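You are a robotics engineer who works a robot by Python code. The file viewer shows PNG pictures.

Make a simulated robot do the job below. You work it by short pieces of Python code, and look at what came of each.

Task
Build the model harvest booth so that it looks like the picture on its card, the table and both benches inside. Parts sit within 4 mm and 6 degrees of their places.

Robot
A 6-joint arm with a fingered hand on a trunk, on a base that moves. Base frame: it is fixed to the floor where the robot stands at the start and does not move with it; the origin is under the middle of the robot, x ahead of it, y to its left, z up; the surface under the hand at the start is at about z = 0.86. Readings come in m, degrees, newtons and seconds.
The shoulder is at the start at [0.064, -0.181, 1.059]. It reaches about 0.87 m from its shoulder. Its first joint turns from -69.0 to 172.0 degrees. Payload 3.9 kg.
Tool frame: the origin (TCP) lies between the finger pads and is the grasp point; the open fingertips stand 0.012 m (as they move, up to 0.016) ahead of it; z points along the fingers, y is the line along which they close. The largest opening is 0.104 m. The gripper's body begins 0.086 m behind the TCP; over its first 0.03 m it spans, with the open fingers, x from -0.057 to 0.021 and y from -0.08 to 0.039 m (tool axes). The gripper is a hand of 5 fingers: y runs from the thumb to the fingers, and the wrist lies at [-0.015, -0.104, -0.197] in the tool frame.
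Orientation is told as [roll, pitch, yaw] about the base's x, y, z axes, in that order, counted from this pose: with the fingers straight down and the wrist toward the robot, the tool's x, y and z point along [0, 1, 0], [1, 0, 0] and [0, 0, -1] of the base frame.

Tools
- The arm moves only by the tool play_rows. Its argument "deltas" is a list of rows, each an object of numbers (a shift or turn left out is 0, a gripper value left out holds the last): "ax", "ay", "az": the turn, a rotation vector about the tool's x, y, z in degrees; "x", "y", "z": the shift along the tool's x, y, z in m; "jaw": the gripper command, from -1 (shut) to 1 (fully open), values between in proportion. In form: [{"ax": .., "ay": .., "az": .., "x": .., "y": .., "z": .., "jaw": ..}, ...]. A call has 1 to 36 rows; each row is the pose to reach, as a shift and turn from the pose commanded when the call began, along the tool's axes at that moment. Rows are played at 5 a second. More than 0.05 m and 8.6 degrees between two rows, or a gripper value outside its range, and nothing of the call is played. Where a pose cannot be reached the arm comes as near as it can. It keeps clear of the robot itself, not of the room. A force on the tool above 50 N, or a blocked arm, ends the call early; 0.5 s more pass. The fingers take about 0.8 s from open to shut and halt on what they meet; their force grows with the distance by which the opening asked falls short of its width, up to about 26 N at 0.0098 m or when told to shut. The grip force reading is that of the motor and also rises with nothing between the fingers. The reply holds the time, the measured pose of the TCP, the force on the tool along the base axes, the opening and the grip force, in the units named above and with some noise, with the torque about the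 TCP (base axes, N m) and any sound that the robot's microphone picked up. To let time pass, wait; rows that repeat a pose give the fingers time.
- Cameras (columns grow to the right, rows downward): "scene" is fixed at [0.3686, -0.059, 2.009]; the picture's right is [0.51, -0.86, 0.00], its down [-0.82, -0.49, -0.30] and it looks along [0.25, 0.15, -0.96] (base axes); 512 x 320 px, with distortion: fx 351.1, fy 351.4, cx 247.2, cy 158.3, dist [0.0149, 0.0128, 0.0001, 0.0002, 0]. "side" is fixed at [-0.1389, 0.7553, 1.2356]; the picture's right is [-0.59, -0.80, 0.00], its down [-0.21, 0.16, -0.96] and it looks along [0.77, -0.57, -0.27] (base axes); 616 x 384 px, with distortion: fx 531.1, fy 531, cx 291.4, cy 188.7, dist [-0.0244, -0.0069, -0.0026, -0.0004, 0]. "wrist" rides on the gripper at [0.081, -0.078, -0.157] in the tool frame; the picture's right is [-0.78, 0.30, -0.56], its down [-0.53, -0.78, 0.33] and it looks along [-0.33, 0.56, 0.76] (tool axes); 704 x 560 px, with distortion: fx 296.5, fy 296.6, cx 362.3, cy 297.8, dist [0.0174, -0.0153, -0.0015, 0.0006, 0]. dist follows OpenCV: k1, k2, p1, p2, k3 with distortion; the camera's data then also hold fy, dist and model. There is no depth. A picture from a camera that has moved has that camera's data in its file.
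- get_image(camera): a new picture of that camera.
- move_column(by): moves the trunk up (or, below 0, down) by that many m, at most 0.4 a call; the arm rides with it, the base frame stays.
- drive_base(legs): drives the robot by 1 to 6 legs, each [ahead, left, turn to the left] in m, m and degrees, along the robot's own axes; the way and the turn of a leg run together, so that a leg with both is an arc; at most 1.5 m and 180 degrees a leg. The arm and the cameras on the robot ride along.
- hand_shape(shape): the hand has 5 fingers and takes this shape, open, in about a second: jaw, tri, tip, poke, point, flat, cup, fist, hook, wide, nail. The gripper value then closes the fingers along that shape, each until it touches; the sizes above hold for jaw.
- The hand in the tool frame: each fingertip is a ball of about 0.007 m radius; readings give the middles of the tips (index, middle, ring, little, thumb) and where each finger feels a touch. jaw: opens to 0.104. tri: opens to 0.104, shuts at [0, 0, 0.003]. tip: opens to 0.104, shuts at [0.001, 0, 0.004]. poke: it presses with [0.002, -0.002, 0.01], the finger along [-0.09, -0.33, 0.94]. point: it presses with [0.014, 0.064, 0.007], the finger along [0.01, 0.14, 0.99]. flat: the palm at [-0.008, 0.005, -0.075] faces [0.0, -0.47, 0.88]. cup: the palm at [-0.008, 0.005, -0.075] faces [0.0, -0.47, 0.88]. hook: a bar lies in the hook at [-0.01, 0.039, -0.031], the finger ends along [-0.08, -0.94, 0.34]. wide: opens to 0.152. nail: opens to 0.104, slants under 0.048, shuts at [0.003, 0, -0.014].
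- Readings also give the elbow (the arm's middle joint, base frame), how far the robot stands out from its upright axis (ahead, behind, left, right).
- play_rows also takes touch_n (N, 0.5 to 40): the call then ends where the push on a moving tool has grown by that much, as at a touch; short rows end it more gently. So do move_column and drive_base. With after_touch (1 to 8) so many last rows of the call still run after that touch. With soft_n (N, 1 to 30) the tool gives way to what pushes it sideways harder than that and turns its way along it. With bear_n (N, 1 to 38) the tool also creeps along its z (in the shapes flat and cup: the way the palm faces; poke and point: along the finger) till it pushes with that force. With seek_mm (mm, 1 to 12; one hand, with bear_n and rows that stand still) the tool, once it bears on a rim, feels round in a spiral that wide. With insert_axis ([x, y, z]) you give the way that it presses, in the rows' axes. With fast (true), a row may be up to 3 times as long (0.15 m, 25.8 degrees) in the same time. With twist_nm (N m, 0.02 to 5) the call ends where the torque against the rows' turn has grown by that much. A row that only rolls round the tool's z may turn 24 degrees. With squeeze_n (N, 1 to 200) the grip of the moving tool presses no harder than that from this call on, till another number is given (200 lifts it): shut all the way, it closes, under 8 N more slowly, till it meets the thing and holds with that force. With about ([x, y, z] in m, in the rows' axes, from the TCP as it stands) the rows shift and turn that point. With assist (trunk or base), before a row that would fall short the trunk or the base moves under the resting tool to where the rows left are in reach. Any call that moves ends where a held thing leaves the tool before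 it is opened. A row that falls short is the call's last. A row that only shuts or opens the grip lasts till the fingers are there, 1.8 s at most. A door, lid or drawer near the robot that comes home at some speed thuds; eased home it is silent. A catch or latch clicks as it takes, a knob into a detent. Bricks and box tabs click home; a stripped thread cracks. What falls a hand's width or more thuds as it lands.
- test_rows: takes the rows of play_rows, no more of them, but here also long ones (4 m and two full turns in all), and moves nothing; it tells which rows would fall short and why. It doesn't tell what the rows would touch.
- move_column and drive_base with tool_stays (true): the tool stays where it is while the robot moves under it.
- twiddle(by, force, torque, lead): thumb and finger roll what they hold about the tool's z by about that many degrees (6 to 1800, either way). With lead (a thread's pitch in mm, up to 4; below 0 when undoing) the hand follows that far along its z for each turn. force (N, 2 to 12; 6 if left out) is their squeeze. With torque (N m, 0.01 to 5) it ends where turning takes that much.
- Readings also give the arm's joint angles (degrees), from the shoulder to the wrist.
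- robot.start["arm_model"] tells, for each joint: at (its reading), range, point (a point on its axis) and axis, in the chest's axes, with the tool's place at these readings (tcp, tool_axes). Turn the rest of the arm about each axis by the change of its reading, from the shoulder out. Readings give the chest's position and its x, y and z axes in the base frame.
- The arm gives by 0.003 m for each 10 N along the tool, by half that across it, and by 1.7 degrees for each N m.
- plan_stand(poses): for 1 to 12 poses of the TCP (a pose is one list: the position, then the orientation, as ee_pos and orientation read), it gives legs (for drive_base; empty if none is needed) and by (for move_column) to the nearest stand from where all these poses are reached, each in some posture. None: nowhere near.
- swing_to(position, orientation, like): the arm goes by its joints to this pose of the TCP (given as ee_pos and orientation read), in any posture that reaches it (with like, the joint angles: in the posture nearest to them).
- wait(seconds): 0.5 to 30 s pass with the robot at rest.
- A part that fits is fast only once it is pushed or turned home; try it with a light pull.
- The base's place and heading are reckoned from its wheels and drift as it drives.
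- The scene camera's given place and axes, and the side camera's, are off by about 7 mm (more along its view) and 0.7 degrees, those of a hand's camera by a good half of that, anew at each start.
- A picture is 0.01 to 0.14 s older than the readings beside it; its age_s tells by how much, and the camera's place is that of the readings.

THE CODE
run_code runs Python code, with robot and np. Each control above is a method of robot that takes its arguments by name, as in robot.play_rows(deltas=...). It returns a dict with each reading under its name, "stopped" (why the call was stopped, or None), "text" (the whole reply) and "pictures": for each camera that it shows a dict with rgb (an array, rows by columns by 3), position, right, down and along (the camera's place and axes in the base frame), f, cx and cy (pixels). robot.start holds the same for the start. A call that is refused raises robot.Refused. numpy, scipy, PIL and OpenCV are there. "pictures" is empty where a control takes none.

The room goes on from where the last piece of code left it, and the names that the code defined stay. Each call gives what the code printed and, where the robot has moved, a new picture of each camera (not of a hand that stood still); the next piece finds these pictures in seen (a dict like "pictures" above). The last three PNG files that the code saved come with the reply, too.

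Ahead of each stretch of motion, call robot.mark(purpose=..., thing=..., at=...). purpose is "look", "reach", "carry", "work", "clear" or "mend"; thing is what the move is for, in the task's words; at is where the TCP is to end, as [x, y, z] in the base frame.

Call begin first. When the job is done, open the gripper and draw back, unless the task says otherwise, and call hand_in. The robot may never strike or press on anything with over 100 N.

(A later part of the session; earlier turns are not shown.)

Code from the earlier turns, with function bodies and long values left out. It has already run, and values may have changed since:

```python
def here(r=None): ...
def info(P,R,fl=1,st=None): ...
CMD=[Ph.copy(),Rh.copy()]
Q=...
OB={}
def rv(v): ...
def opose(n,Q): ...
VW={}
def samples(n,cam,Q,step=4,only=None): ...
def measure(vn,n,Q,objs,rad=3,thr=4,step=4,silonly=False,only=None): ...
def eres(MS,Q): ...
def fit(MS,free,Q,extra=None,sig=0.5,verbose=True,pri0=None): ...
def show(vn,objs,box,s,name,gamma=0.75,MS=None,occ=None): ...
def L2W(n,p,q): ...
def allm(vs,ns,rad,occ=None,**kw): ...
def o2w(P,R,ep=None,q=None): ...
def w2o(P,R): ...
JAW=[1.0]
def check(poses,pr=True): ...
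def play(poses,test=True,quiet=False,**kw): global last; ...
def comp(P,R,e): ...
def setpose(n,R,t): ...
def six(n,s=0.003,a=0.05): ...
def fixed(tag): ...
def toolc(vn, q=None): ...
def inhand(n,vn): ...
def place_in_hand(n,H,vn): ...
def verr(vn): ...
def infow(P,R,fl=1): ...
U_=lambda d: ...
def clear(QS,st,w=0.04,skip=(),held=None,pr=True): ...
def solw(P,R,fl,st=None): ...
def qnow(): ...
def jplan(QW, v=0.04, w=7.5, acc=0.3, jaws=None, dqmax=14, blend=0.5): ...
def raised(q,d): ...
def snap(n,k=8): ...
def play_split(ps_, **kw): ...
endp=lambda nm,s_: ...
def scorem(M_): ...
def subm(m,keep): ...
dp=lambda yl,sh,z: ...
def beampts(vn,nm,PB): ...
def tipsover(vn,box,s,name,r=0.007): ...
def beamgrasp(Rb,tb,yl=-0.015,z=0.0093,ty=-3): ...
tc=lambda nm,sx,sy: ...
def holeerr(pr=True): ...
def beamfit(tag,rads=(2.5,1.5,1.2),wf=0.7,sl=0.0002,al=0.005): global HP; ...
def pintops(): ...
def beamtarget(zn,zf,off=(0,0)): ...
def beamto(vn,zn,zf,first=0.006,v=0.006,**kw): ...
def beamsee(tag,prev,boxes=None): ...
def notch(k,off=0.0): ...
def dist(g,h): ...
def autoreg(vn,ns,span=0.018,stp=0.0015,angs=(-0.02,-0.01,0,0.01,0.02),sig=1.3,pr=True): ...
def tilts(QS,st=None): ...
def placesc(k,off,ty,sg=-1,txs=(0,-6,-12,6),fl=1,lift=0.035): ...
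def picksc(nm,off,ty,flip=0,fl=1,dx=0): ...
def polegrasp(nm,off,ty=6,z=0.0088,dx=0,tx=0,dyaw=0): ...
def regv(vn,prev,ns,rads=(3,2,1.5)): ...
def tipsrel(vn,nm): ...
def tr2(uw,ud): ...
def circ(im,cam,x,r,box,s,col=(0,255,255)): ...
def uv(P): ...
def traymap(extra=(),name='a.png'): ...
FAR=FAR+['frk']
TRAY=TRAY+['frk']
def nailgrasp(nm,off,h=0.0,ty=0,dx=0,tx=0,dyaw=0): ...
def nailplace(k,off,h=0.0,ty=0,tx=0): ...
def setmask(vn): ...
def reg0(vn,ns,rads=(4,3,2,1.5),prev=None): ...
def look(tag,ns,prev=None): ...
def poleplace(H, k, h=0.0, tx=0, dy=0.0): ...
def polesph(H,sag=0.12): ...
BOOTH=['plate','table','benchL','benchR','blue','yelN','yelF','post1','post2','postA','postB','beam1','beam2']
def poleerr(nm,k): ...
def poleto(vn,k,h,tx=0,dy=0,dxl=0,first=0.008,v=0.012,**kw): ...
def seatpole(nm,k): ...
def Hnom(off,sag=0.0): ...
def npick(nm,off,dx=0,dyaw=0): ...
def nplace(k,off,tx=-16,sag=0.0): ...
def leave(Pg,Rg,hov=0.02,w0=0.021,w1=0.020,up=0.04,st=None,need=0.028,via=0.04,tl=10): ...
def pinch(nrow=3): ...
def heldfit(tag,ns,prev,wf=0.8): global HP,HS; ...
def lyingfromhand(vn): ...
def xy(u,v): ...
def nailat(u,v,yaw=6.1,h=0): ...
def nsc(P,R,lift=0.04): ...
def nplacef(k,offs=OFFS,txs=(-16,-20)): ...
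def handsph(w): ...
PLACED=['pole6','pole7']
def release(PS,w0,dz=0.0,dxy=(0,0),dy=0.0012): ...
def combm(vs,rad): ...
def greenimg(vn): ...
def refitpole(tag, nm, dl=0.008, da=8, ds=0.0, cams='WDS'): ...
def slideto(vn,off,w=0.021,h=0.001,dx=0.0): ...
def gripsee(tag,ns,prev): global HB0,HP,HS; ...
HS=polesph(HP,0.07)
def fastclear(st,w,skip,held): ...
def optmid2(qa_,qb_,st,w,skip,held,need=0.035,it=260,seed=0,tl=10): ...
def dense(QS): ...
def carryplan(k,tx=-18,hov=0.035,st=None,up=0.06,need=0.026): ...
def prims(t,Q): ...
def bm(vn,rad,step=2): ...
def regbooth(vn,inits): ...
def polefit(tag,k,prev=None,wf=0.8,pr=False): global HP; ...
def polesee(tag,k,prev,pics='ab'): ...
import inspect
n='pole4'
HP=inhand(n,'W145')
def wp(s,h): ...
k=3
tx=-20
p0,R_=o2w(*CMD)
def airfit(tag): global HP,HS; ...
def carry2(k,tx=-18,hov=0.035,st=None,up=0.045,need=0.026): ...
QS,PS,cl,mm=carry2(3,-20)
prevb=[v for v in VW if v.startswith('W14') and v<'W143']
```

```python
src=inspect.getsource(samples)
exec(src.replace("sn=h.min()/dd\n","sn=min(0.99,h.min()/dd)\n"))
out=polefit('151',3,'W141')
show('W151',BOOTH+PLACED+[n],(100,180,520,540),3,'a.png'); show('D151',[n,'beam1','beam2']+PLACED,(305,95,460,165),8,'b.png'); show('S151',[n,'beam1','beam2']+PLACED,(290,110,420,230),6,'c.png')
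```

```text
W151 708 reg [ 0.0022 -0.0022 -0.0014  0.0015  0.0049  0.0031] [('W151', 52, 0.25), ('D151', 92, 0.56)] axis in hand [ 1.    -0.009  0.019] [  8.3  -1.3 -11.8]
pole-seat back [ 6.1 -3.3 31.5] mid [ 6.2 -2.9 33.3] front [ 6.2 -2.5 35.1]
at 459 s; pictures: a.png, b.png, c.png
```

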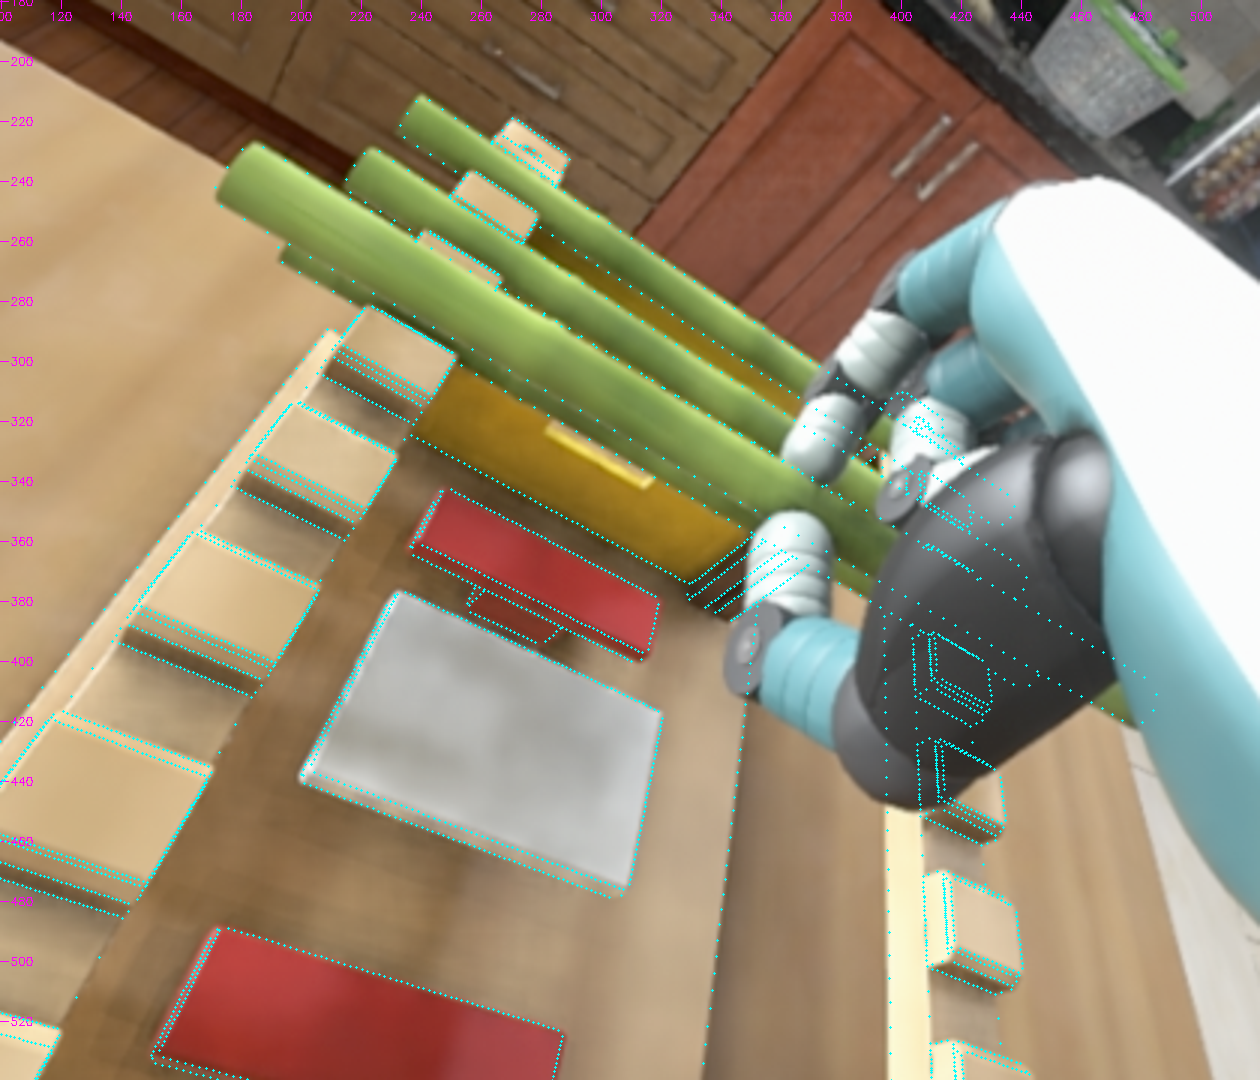

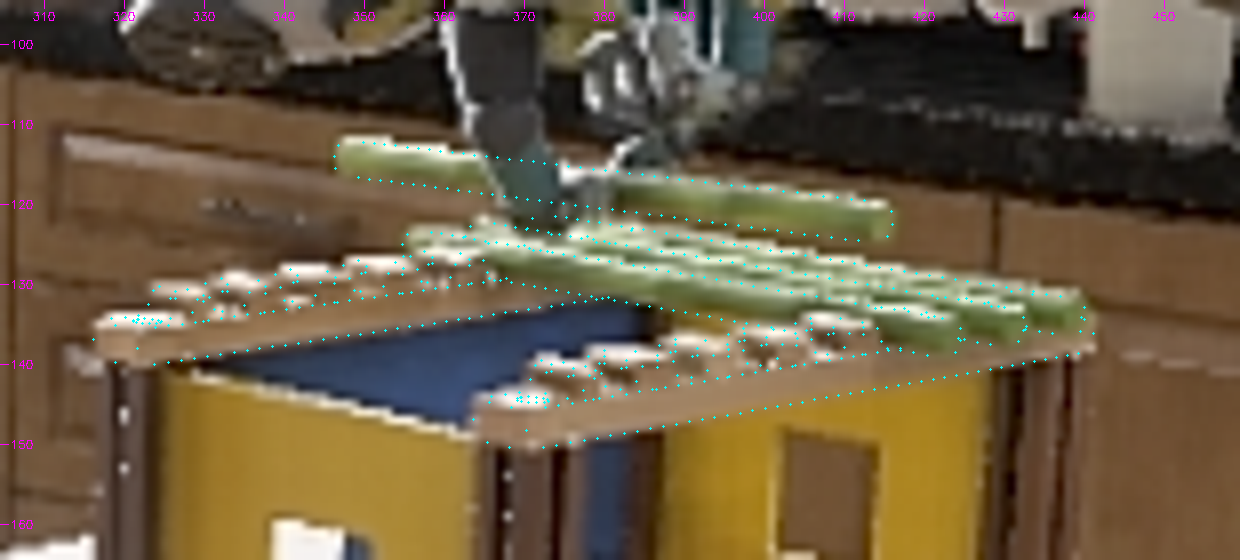

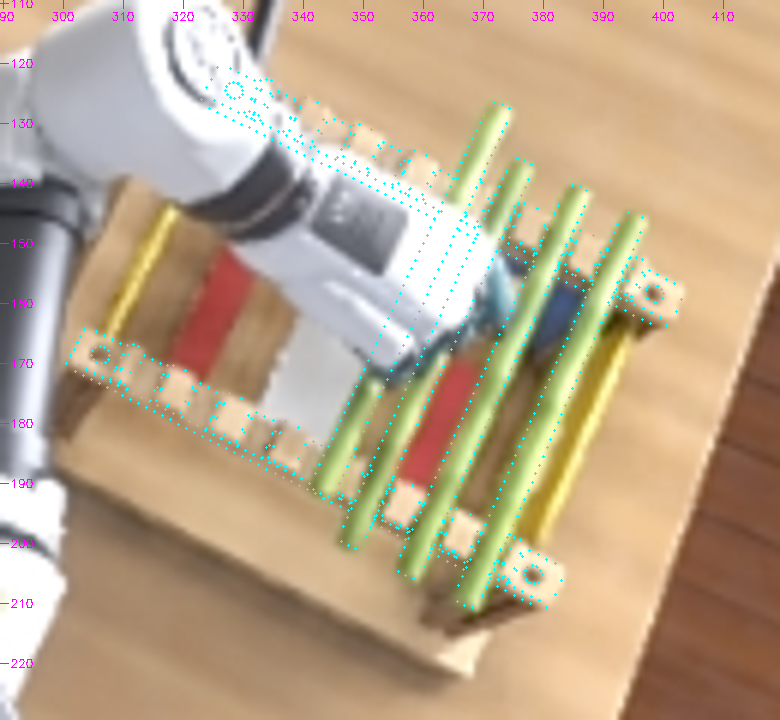

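```python
Pt,Rt=poleplace(HP,3,0.0,-21); print(infow(*comp(Pt,Rt,verr('W151')))); clear([solw(Pt,Rt,1)],here(),0.0195,skip=(n,))
r=poleto('W151',3,0.011,-21,dxl=0.0005)
out=polesee('152',3,'W151','abc')
```

```text
q [  9.  62.   0.  47.   8. -97. 110.] m 17 slack 0.032 elbow [ 0.42 -0.08  1.18]
  clear {'thumb': (0.033, 'pole3', 0), 'fing': (0.002, 'pole3', 0), 'mid': (0.015, 'pole3', 0), 'ring': (0.018, 'pole3', 0)}
move [ -5.48   2.54 -22.39] [-0.93 -1.3   0.29]
rows 4 margin 15 slack 0.033 elbow z 1.183 max dq 3 err 0.0000 end q [  8.  64.   0.  49.  10. -99. 110.]
{'stopped': None, 'clock': 460.8, 'ee_pos': [0.7528, -0.2174, 1.0175], 'orientation': [1.4, -20.7, -90.3], 'ft_force': [0.4, -0.3, 0.0], 'torque': [0.0, -0.03, 0.03], 'gripper_width': 0.0071, 'grasp_force': 5.4}
fingertips: [[0.0043, 0.0088, -0.0144], [-0.0078, -0.0029, -0.0571], [-0.0252, -0.0049, -0.0649], [-0.037, -0.0056, -0.0703], [0.0025, -0.0124, -0.0137]]
touch: [[0.0032, 0.003, -0.0119], -, -, -, [0.003, -0.0068, -0.0143]]
joints allow a turn about the tool's z of: [10.0, -10.0]
W152 663 reg [ 0.0031 -0.0028 -0.0027  0.0002  0.0059  0.0017] [('W152', 44, 0.25), ('D152', 108, 0.39)] axis in hand [ 1.    -0.019  0.003] [  8.2  -1.7 -11.2]
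pole-seat back [-2.4  1.5 10.9] mid [-2.4  0.8 10.4] front [-2.4  0.1  9.8]
at 461 s; pictures: scene, wrist, side, a.png, b.png, c.png
```

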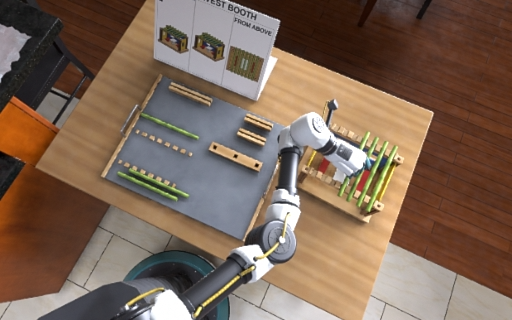

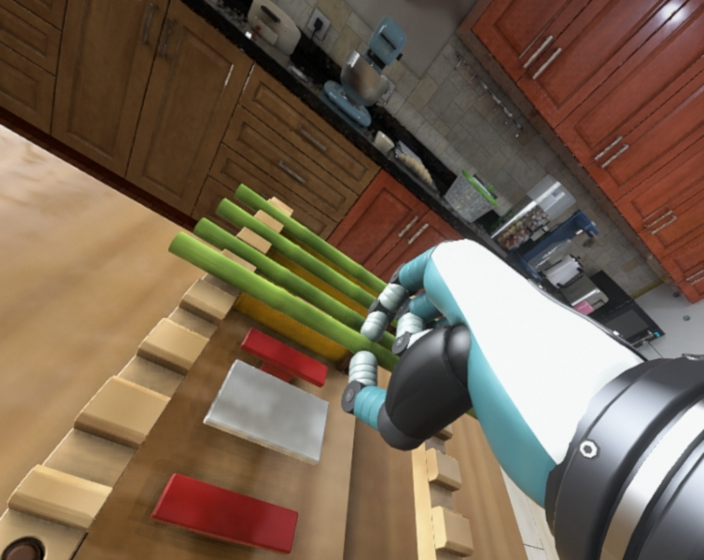

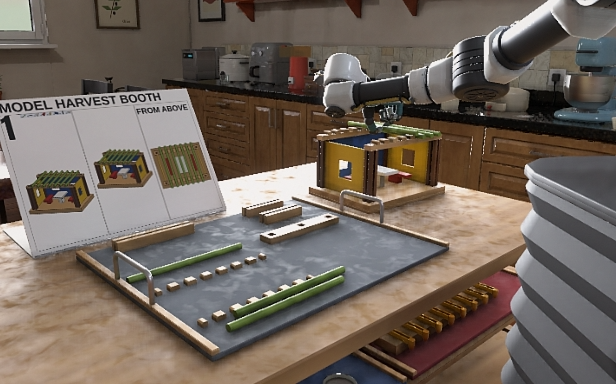

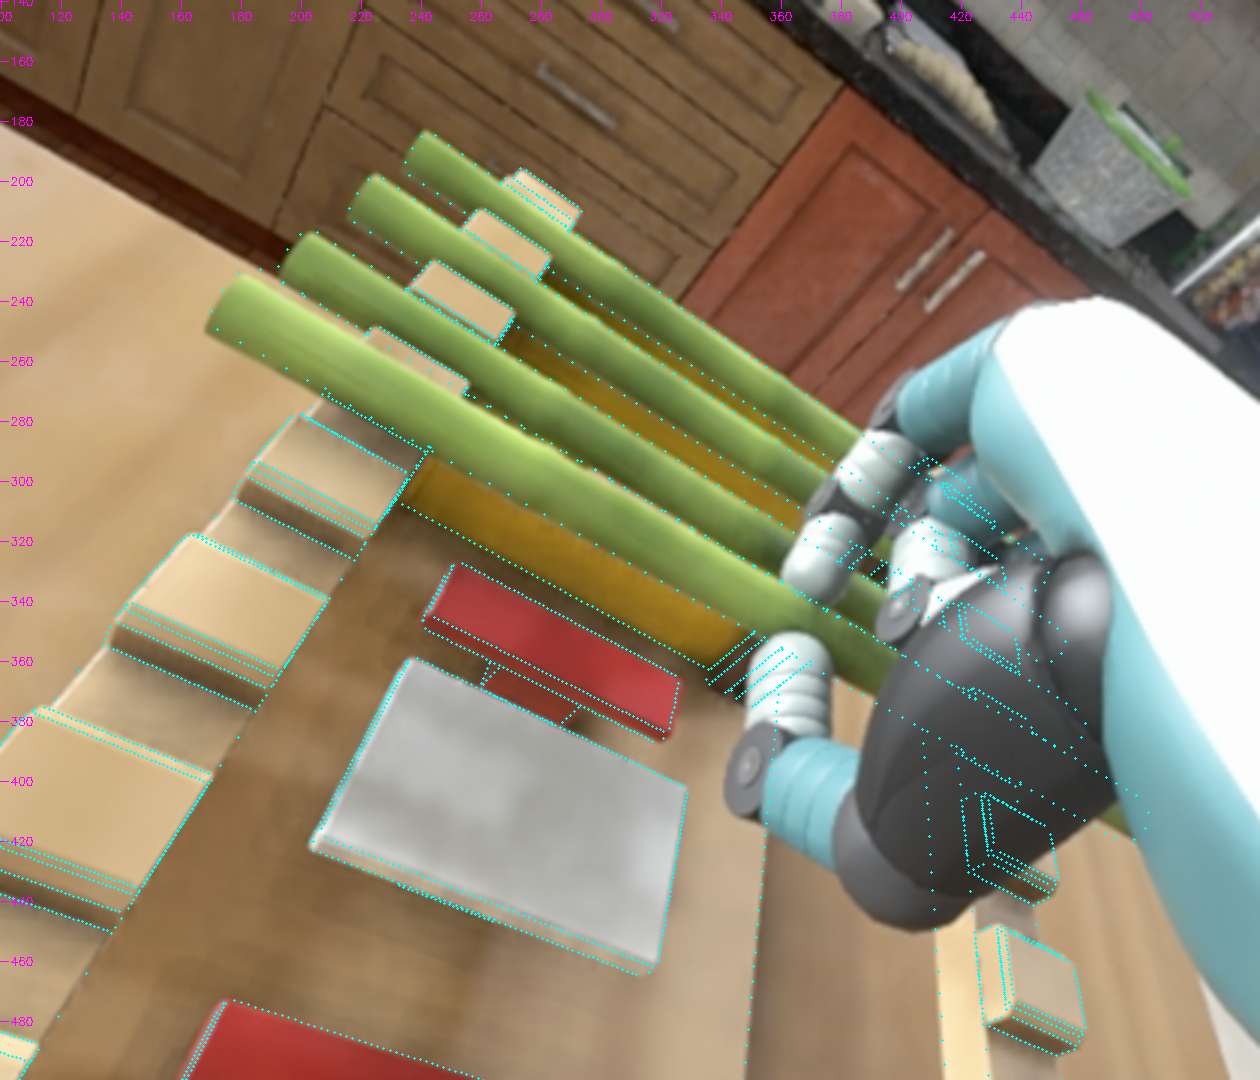

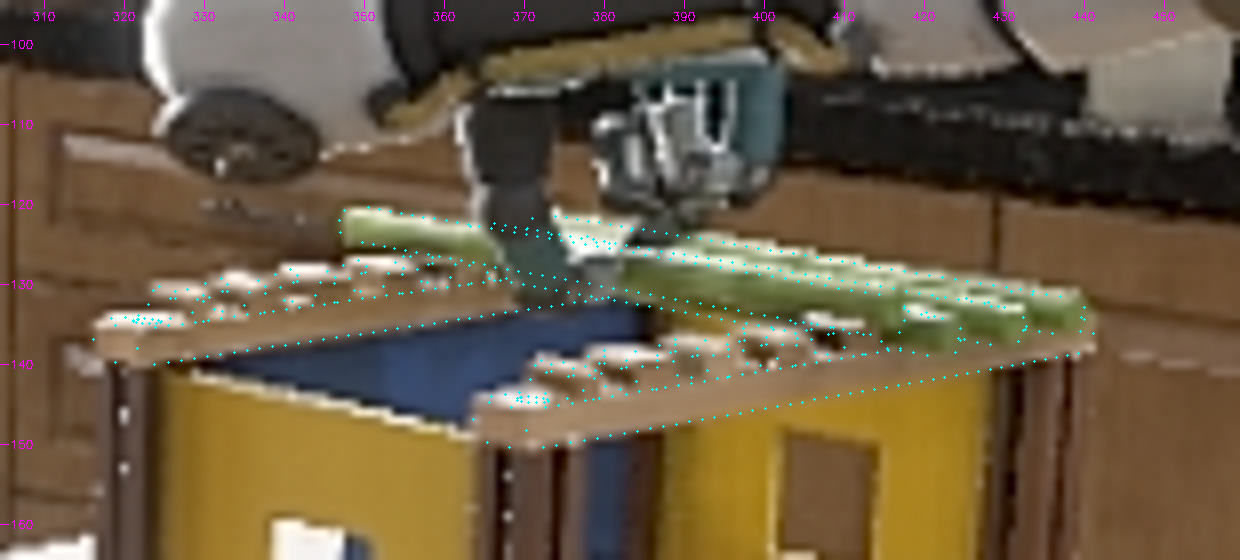

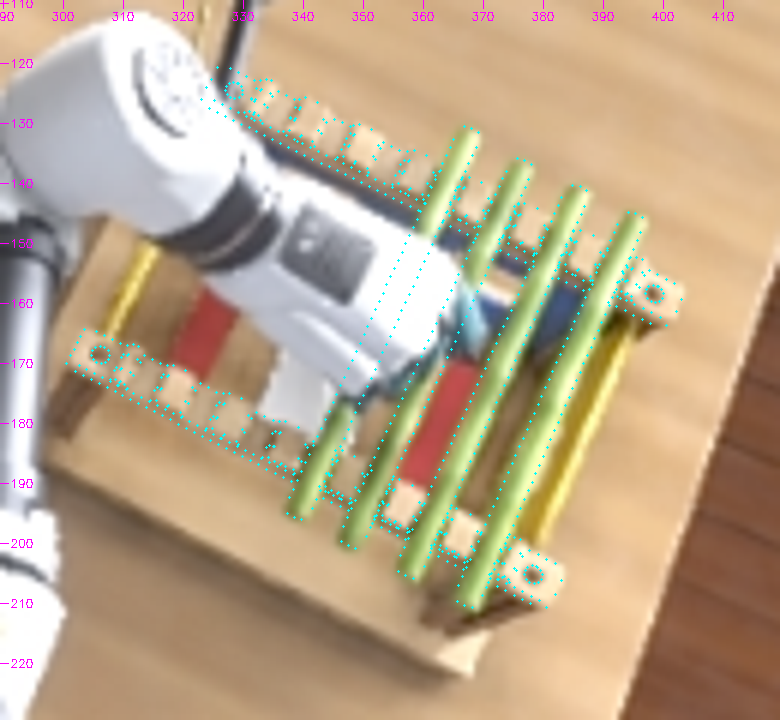

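```python
def polefit2(tag,k,wf=0.8):
    global HP
    vn='W'+tag; place_in_hand(n,HP,vn); R0_,t0_=opose(n,Q); P,R=toolc(vn); piv=P+R@np.array([0.003,0,-0.0135]); yl=(piv-t0_)@R0_[:,1]; p0=t0_+R0_[:,1]*yl; res_=[]
    ex=lambda q:(L2W(n,(0,yl,0),q)-p0)/0.0005*3
    for a in (-0.02,0,0.02):
        for b in (-0.02,0,0.02):
            Rr=rv(R@np.array([0,a,b])); setpose(n,Rr@R0_,p0+Rr@(t0_-p0))
            for rad in (3,2,1.5,1.2):
                M_=allm([vn],[n],rad,step=1.0); F_=[m for m in [measure(c+tag,n,Q,list(OB),1.5,step=1) for c in 'DS'] if m]
                for m in F_: m['w']=m['w']*wf*(0.5 if m['v'][0]=='S' else 1)
                fit(M_+F_,six(n,0.002,0.03),Q,ex,verbose=False)
            res_.append((scorem(M_)+0.3*scorem(F_),opose(n,Q),[(m['v'],len(e),float(np.median(np.abs(e)).round(2))) for m,e in zip(M_+F_,eres(M_+F_,Q))]))
    res_.sort(key=lambda x:-x[0])
    for s_,po,inf in res_[:4][::-1]: setpose(n,*po); print(round(s_),inf); out=poleerr(n,k)
    HP=inhand(n,vn); print(HP[0][:,1].round(3),(HP[1]*1000).round(1)); return out
out=polefit2('152',3); show('W152',BOOTH+PLACED+[n],(160,200,420,400),5,'a.png')
```

```text
62 [('W152', 63, 0.2), ('D152', 118, 0.57), ('S152', 89, 0.61)]
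pole-seat back [-2.7  2.3 10.2] mid [-2.6  0.4 10.3] front [-2.6 -1.4 10.4]
62 [('W152', 63, 0.2), ('D152', 118, 0.57), ('S152', 89, 0.61)]
pole-seat back [-2.7  2.3 10.2] mid [-2.6  0.4 10.3] front [-2.6 -1.4 10.4]
62 [('W152', 63, 0.2), ('D152', 118, 0.57), ('S152', 89, 0.62)]
pole-seat back [-2.7  2.3 10.2] mid [-2.6  0.4 10.3] front [-2.6 -1.4 10.4]
63 [('W152', 62, 0.16), ('D152', 115, 0.6), ('S152', 91, 0.52)]
pole-seat back [-2.6  2.  10. ] mid [-2.6  0.5 10.3] front [-2.6 -1.1 10.7]
[ 0.999 -0.033  0.009] [  8.1  -1.4 -11. ]
at 461 s; pictures: a.png
```

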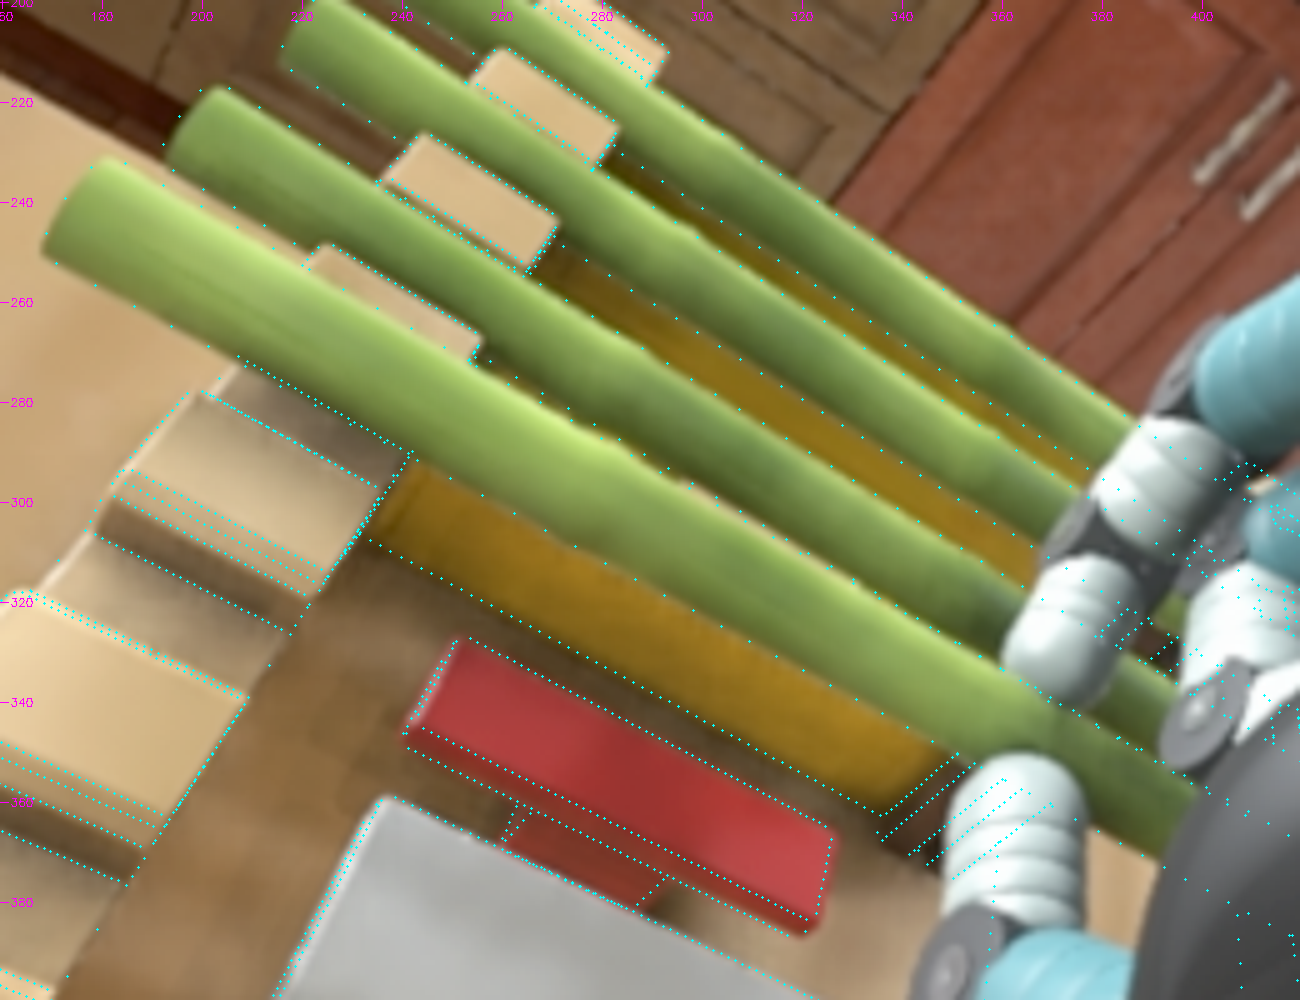

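```python
r=poleto('W152',3,0.0015,-21,first=0.007,v=0.004,touch_n=2)
snap('W153'); fixed('153'); setmask('W153'); polefit('153',3,'W152'); out=polefit2('153',3)
show('W153',BOOTH+PLACED+[n],(130,170,430,400),4,'a.png'); show('D153',[n,'beam1','beam2']+PLACED,(305,95,460,165),8,'b.png'); show('S153',[n,'beam1','beam2']+PLACED,(290,110,420,230),6,'c.png')
```

```text
move [ 2.54 -0.3  -8.85] [-0.3  -0.25 -1.12]
rows 5 margin 17 slack 0.025 elbow z 1.174 max dq 5 err 0.0000 end q [ 14.  61.   0.  43.   3. -97. 109.]
{'stopped': None, 'clock': 462.0, 'ee_pos': [0.7565, -0.2177, 1.0091], 'orientation': [1.7, -21.1, -91.2], 'ft_force': [0.5, -0.3, 0.4], 'torque': [-0.03, 0.02, 0.01], 'gripper_width': 0.0071, 'grasp_force': 5.2}
fingertips: [[0.0043, 0.0088, -0.0144], [-0.0078, -0.0029, -0.0571], [-0.0252, -0.0049, -0.0649], [-0.037, -0.0056, -0.0703], [0.0025, -0.0124, -0.0137]]
touch: [[0.0025, 0.004, -0.011], -, -, -, [0.0034, -0.0067, -0.0142]]
joints allow a turn about the tool's z of: [10.0, -10.0]
W153 605 reg [ 0.0025 -0.0038 -0.0001  0.0003  0.0064  0.0018] [('W153', 62, 0.18), ('D153', 95, 0.52)] axis in hand [ 0.999 -0.031  0.016] [  8.1  -1.3 -10.9]
pole-seat back [0.5 0.4 2.2] mid [0.5 0.3 2.5] front [0.5 0.1 2.8]
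61 [('W153', 63, 0.19), ('D153', 101, 0.53), ('S153', 89, 0.5)]
pole-seat back [0.5 0.2 2. ] mid [0.5 0.2 2.4] front [0.5 0.2 2.8]
61 [('W153', 63, 0.19), ('D153', 101, 0.53), ('S153', 89, 0.5)]
pole-seat back [0.5 0.2 2. ] mid [0.5 0.2 2.4] front [0.5 0.2 2.8]
61 [('W153', 63, 0.19), ('D153', 101, 0.53), ('S153', 89, 0.5)]
pole-seat back [0.5 0.2 2. ] mid [0.5 0.2 2.4] front [0.5 0.2 2.8]
61 [('W153', 63, 0.19), ('D153', 101, 0.53), ('S153', 89, 0.5)]
pole-seat back [0.5 0.2 2. ] mid [0.5 0.2 2.4] front [0.5 0.2 2.8]
[ 0.999 -0.029  0.017] [  8.1  -1.3 -10.7]
at 462 s; pictures: scene, wrist, side, a.png, b.png, c.png
```

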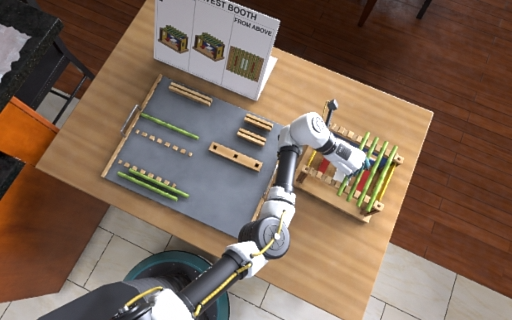

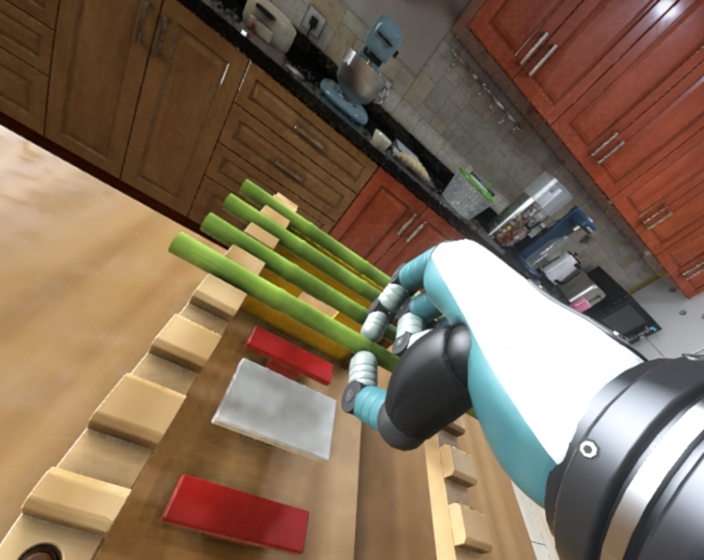

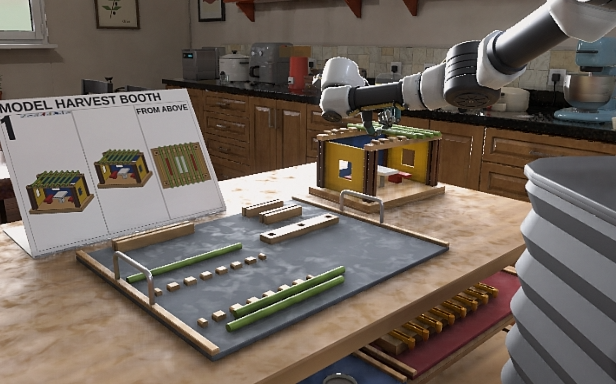

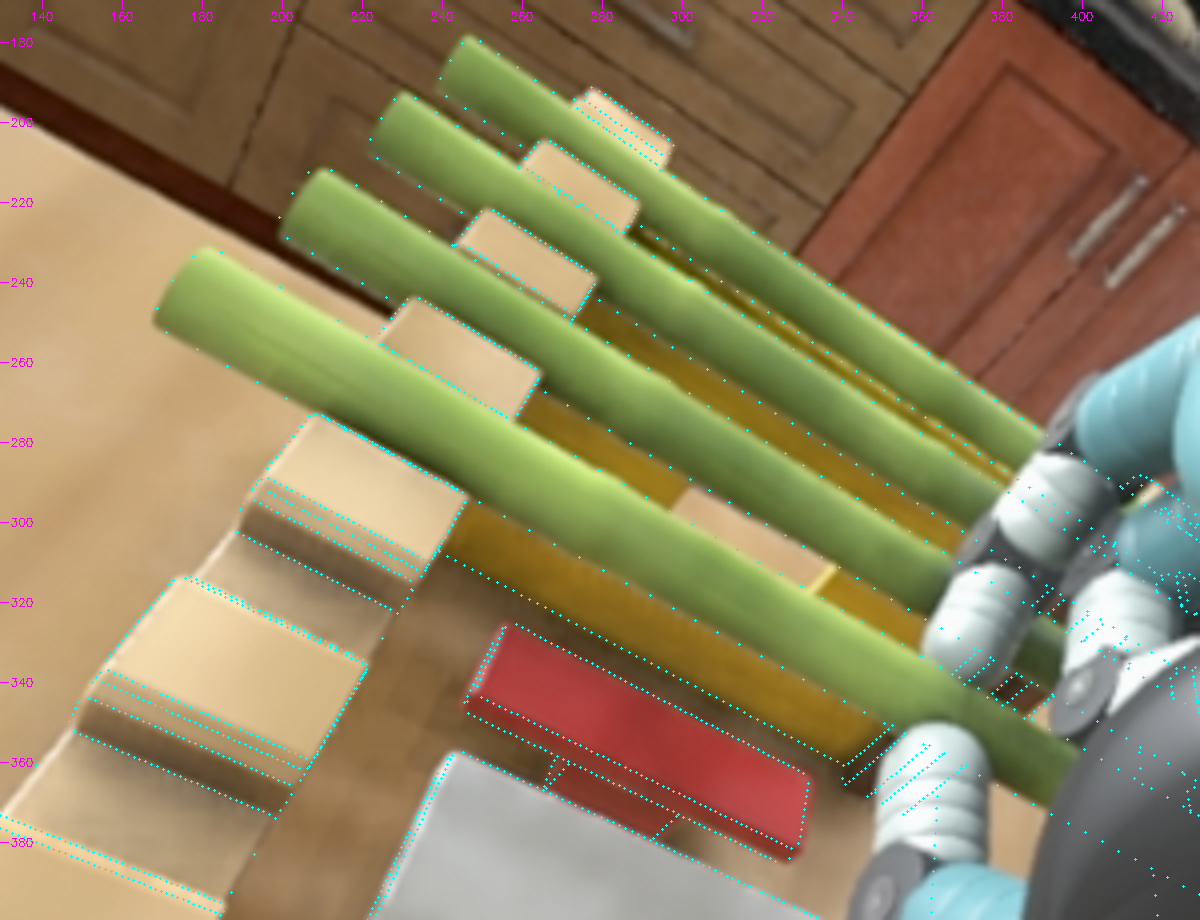

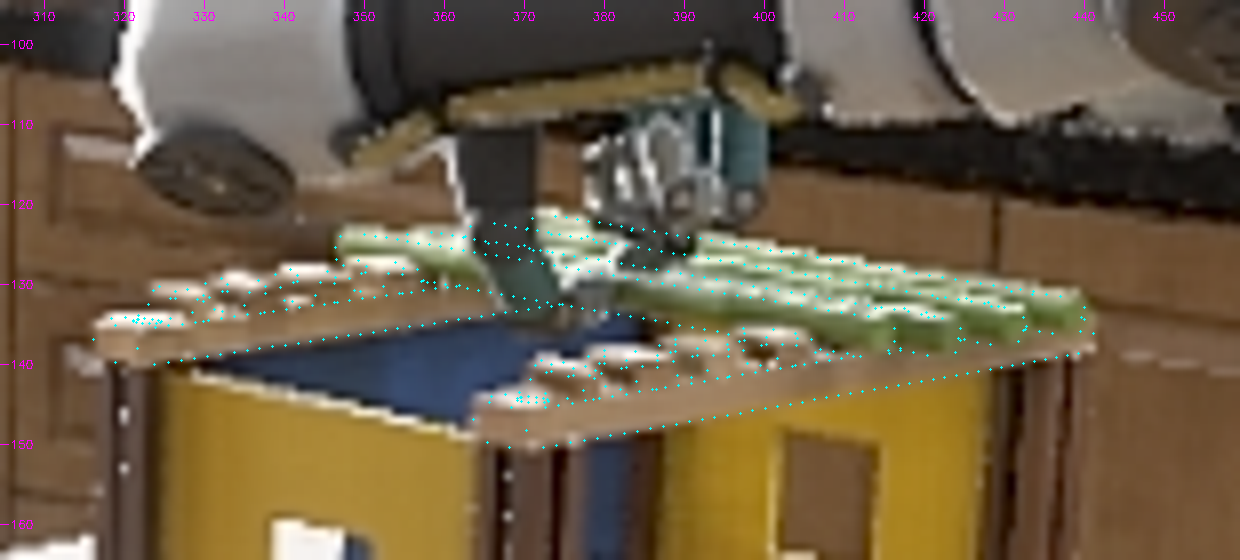

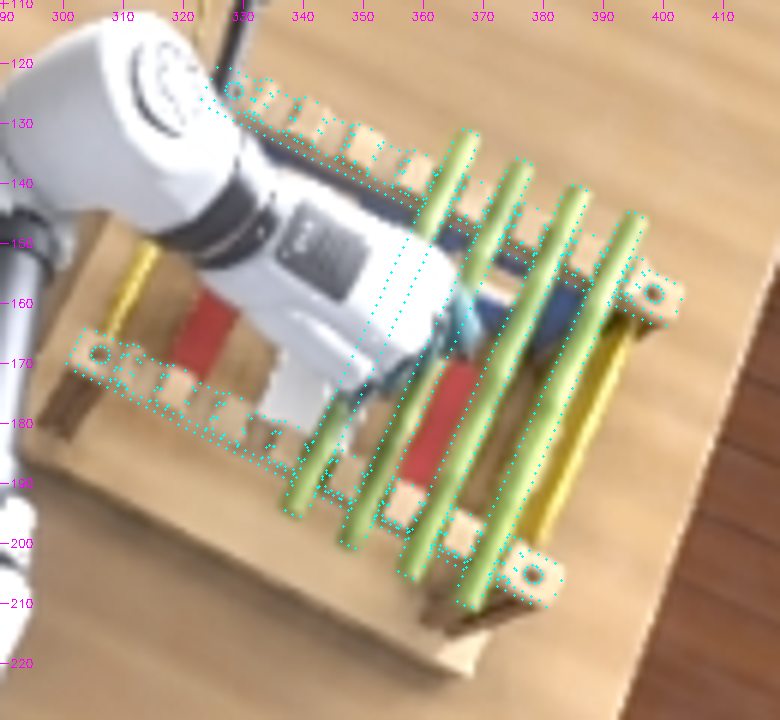

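```python
seatpole('pole4',3); PLACED.append('pole4'); TRAY.remove('pole4'); FAR.remove('pole4')
for off in (-0.010,-0.005,0,0.005):
    Pg,Rg=nailgrasp('pole5',off); print(off,infow(Pg,Rg),{k_:v[:2] for k_,v in clear([solw(Pg,Rg,1)],here(),0.02,skip=('tray','tabletop','pole5'),pr=False).items() if v[0]<0.02})
    for tx in (-18,-22):
        print('    ',tx,infow(*poleplace(Hnom(off),4,0,tx)),'|',infow(*poleplace(Hnom(off),4,0.035,tx)))
```

```text
-0.01 q [ 26.  10.   0.  66. -19. -68.  51.] m 20 slack 0.072 elbow [0.3  0.15 1.04] {'thumb': (0.007, 'combA')}
     -18 q [  14.   61.    0.   48.    7. -100.  108.] m 15 slack 0.033 elbow [ 0.43 -0.07  1.17] | q [  10.   65.    0.   54.   13. -104.  108.] m 11 slack 0.044 elbow [ 0.43 -0.09  1.19]
     -22 q [ 16.  58.   0.  45.  -1. -99. 107.] m 15 slack 0.027 elbow [ 0.43 -0.06  1.16] | q [  13.   63.    0.   51.    5. -104.  106.] m 11 slack 0.039 elbow [ 0.43 -0.07  1.18]
-0.005 q [ 27.  10.   0.  65. -19. -67.  51.] m 20 slack 0.069 elbow [0.3  0.15 1.05] {'thumb': (0.008, 'combA')}
     -18 q [ 18.  59.   0.  44.   3. -98. 106.] m 17 slack 0.026 elbow [ 0.43 -0.06  1.17] | q [  14.   64.    0.   50.    8. -103.  106.] m 12 slack 0.037 elbow [ 0.43 -0.08  1.19]
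     -22 q [ 20.  57.   0.  41.  -4. -97. 105.] m 17 slack 0.021 elbow [ 0.43 -0.04  1.16] | q [  17.   61.    0.   47.    1. -102.  104.] m 12 slack 0.032 elbow [ 0.43 -0.06  1.18]
0 q [ 28.   9.   0.  64. -20. -67.  52.] m 20 slack 0.067 elbow [0.3  0.16 1.05] {'thumb': (0.008, 'combA')}
     -18 q [ 22.  58.   0.  39.  -1. -96. 104.] m 19 slack 0.020 elbow [ 0.44 -0.04  1.17] | q [  19.   62.    0.   46.    4. -101.  103.] m 14 slack 0.030 elbow [ 0.44 -0.06  1.19]
     -22 q [ 24.  56.   0.  36.  -7. -95. 104.] m 20 slack 0.015 elbow [ 0.44 -0.03  1.17] | q [  21.   60.    0.   44.   -3. -100.  103.] m 14 slack 0.026 elbow [ 0.44 -0.05  1.18]
0.005 q [ 29.   9.   0.  63. -20. -67.  52.] m 20 slack 0.064 elbow [0.3  0.16 1.05] {'thumb': (0.007, 'combA')}
     -18 q [ 26.  57.   0.  35.  -4. -93. 103.] m 21 slack 0.014 elbow [ 0.44 -0.03  1.18] | q [ 23.  61.   0.  42.  -0. -99. 102.] m 16 slack 0.023 elbow [ 0.44 -0.05  1.19]
     -22 q [ 29.  55.   0.  31. -11. -92. 103.] m 22 slack 0.010 elbow [ 0.44 -0.02  1.17] | q [ 25.  59.   0.  39.  -7. -98. 101.] m 16 slack 0.020 elbow [ 0.44 -0.04  1.18]
at 462 s; pictures: none, as the robot has not moved
```

```python
Pg,Rg=nailgrasp('pole5',-0.002)
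QS,PS,cl,mm=leave(Pg,Rg,hov=0.02,w0=0.0195,up=0.035)
print(np.array(QS).round(0)[:5],[p[2] for p in PS][:3])
```

```text
mid [ 0.681  0.03   8.797  5.637 21.244]
  clear {'thumb': (0.029, 'yelN', 0), 'fing': (0.025, 'yelN', 1)}
rows 21 margin 9 slack 0.029 elbow z 1.049 max dq 5 err 0.0000 end q [ 28.  10.   0.  68. -19. -71.  50.]
[21. 20. 16. 12.  8.  4.  0.  4.  7. 10. 13. 15. 16. 16. 15. 12.  9.  5.  1.  0.  0.]
[[  12.   63.    0.   46.    6.  -98.  109.]
 [  11.   64.    0.   51.    9. -101.  109.]
 [  15.   62.    0.   53.    9. -103.  108.]
 [  18.   59.    0.   56.    8. -104.  107.]
 [  21.   56.    0.   58.    8. -105.  105.]] [-0.6195121951219512, -0.6195121951219512, -0.6195121951219512]
at 462 s; pictures: none, as the robot has not moved
```

```python
robot.mark(purpose='clear',thing='green pole in fourth notch',at=list(map(float,w2o(Pg+U_(0.02),Rg)[0])))
r=release(PS,0.0195,dz=0.0012)
n='pole5'
look('154',[x for x in TRAY if x!=n],'W144'); refitpole('154',n,dl=0.004,da=3,ds=0.004); tipsrel('W154',n)
show('W154',TRAY,(100,120,560,500),3,'a.png')
show('D154',['beam1','beam2']+PLACED,(305,95,460,165),8,'b.png')
show('S154',['beam1','beam2']+PLACED,(290,110,420,230),6,'c.png')
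```

```text
None 0.0203 None [-0.1, 1.5, 0.3]
{'stopped': None, 'clock': 469.2, 'ee_pos': [0.6391, 0.3773, 0.8811], 'orientation': [0.0, 0.1, 4.9], 'ft_force': [0.0, 0.6, -0.1], 'torque': [0.02, 0.0, -0.03], 'gripper_width': 0.0203, 'grasp_force': 0.1}
fingertips: [[0.0028, 0.0169, -0.014], [-0.0092, -0.0045, -0.0481], [-0.0249, -0.0071, -0.055], [-0.0371, -0.0086, -0.0624], [0.0022, -0.0181, -0.0146]]
joints allow a turn about the tool's z of: [60.0, -110.0]
W154 reg [-0.0017 -0.0009 -0.0003 -0.0003 -0.0021  0.0028] 962 0.25
pole5 [0.6285 0.4035 0.8736] [0.   0.   5.99]
   uv [0.6678 0.3344]
[[18.5, -4.0, 26.5], [-2.8, -16.1, 60.6], [-16.5, -4.8, 27.2]]
at 469 s; pictures: scene, wrist, side, a.png, b.png, c.png
```

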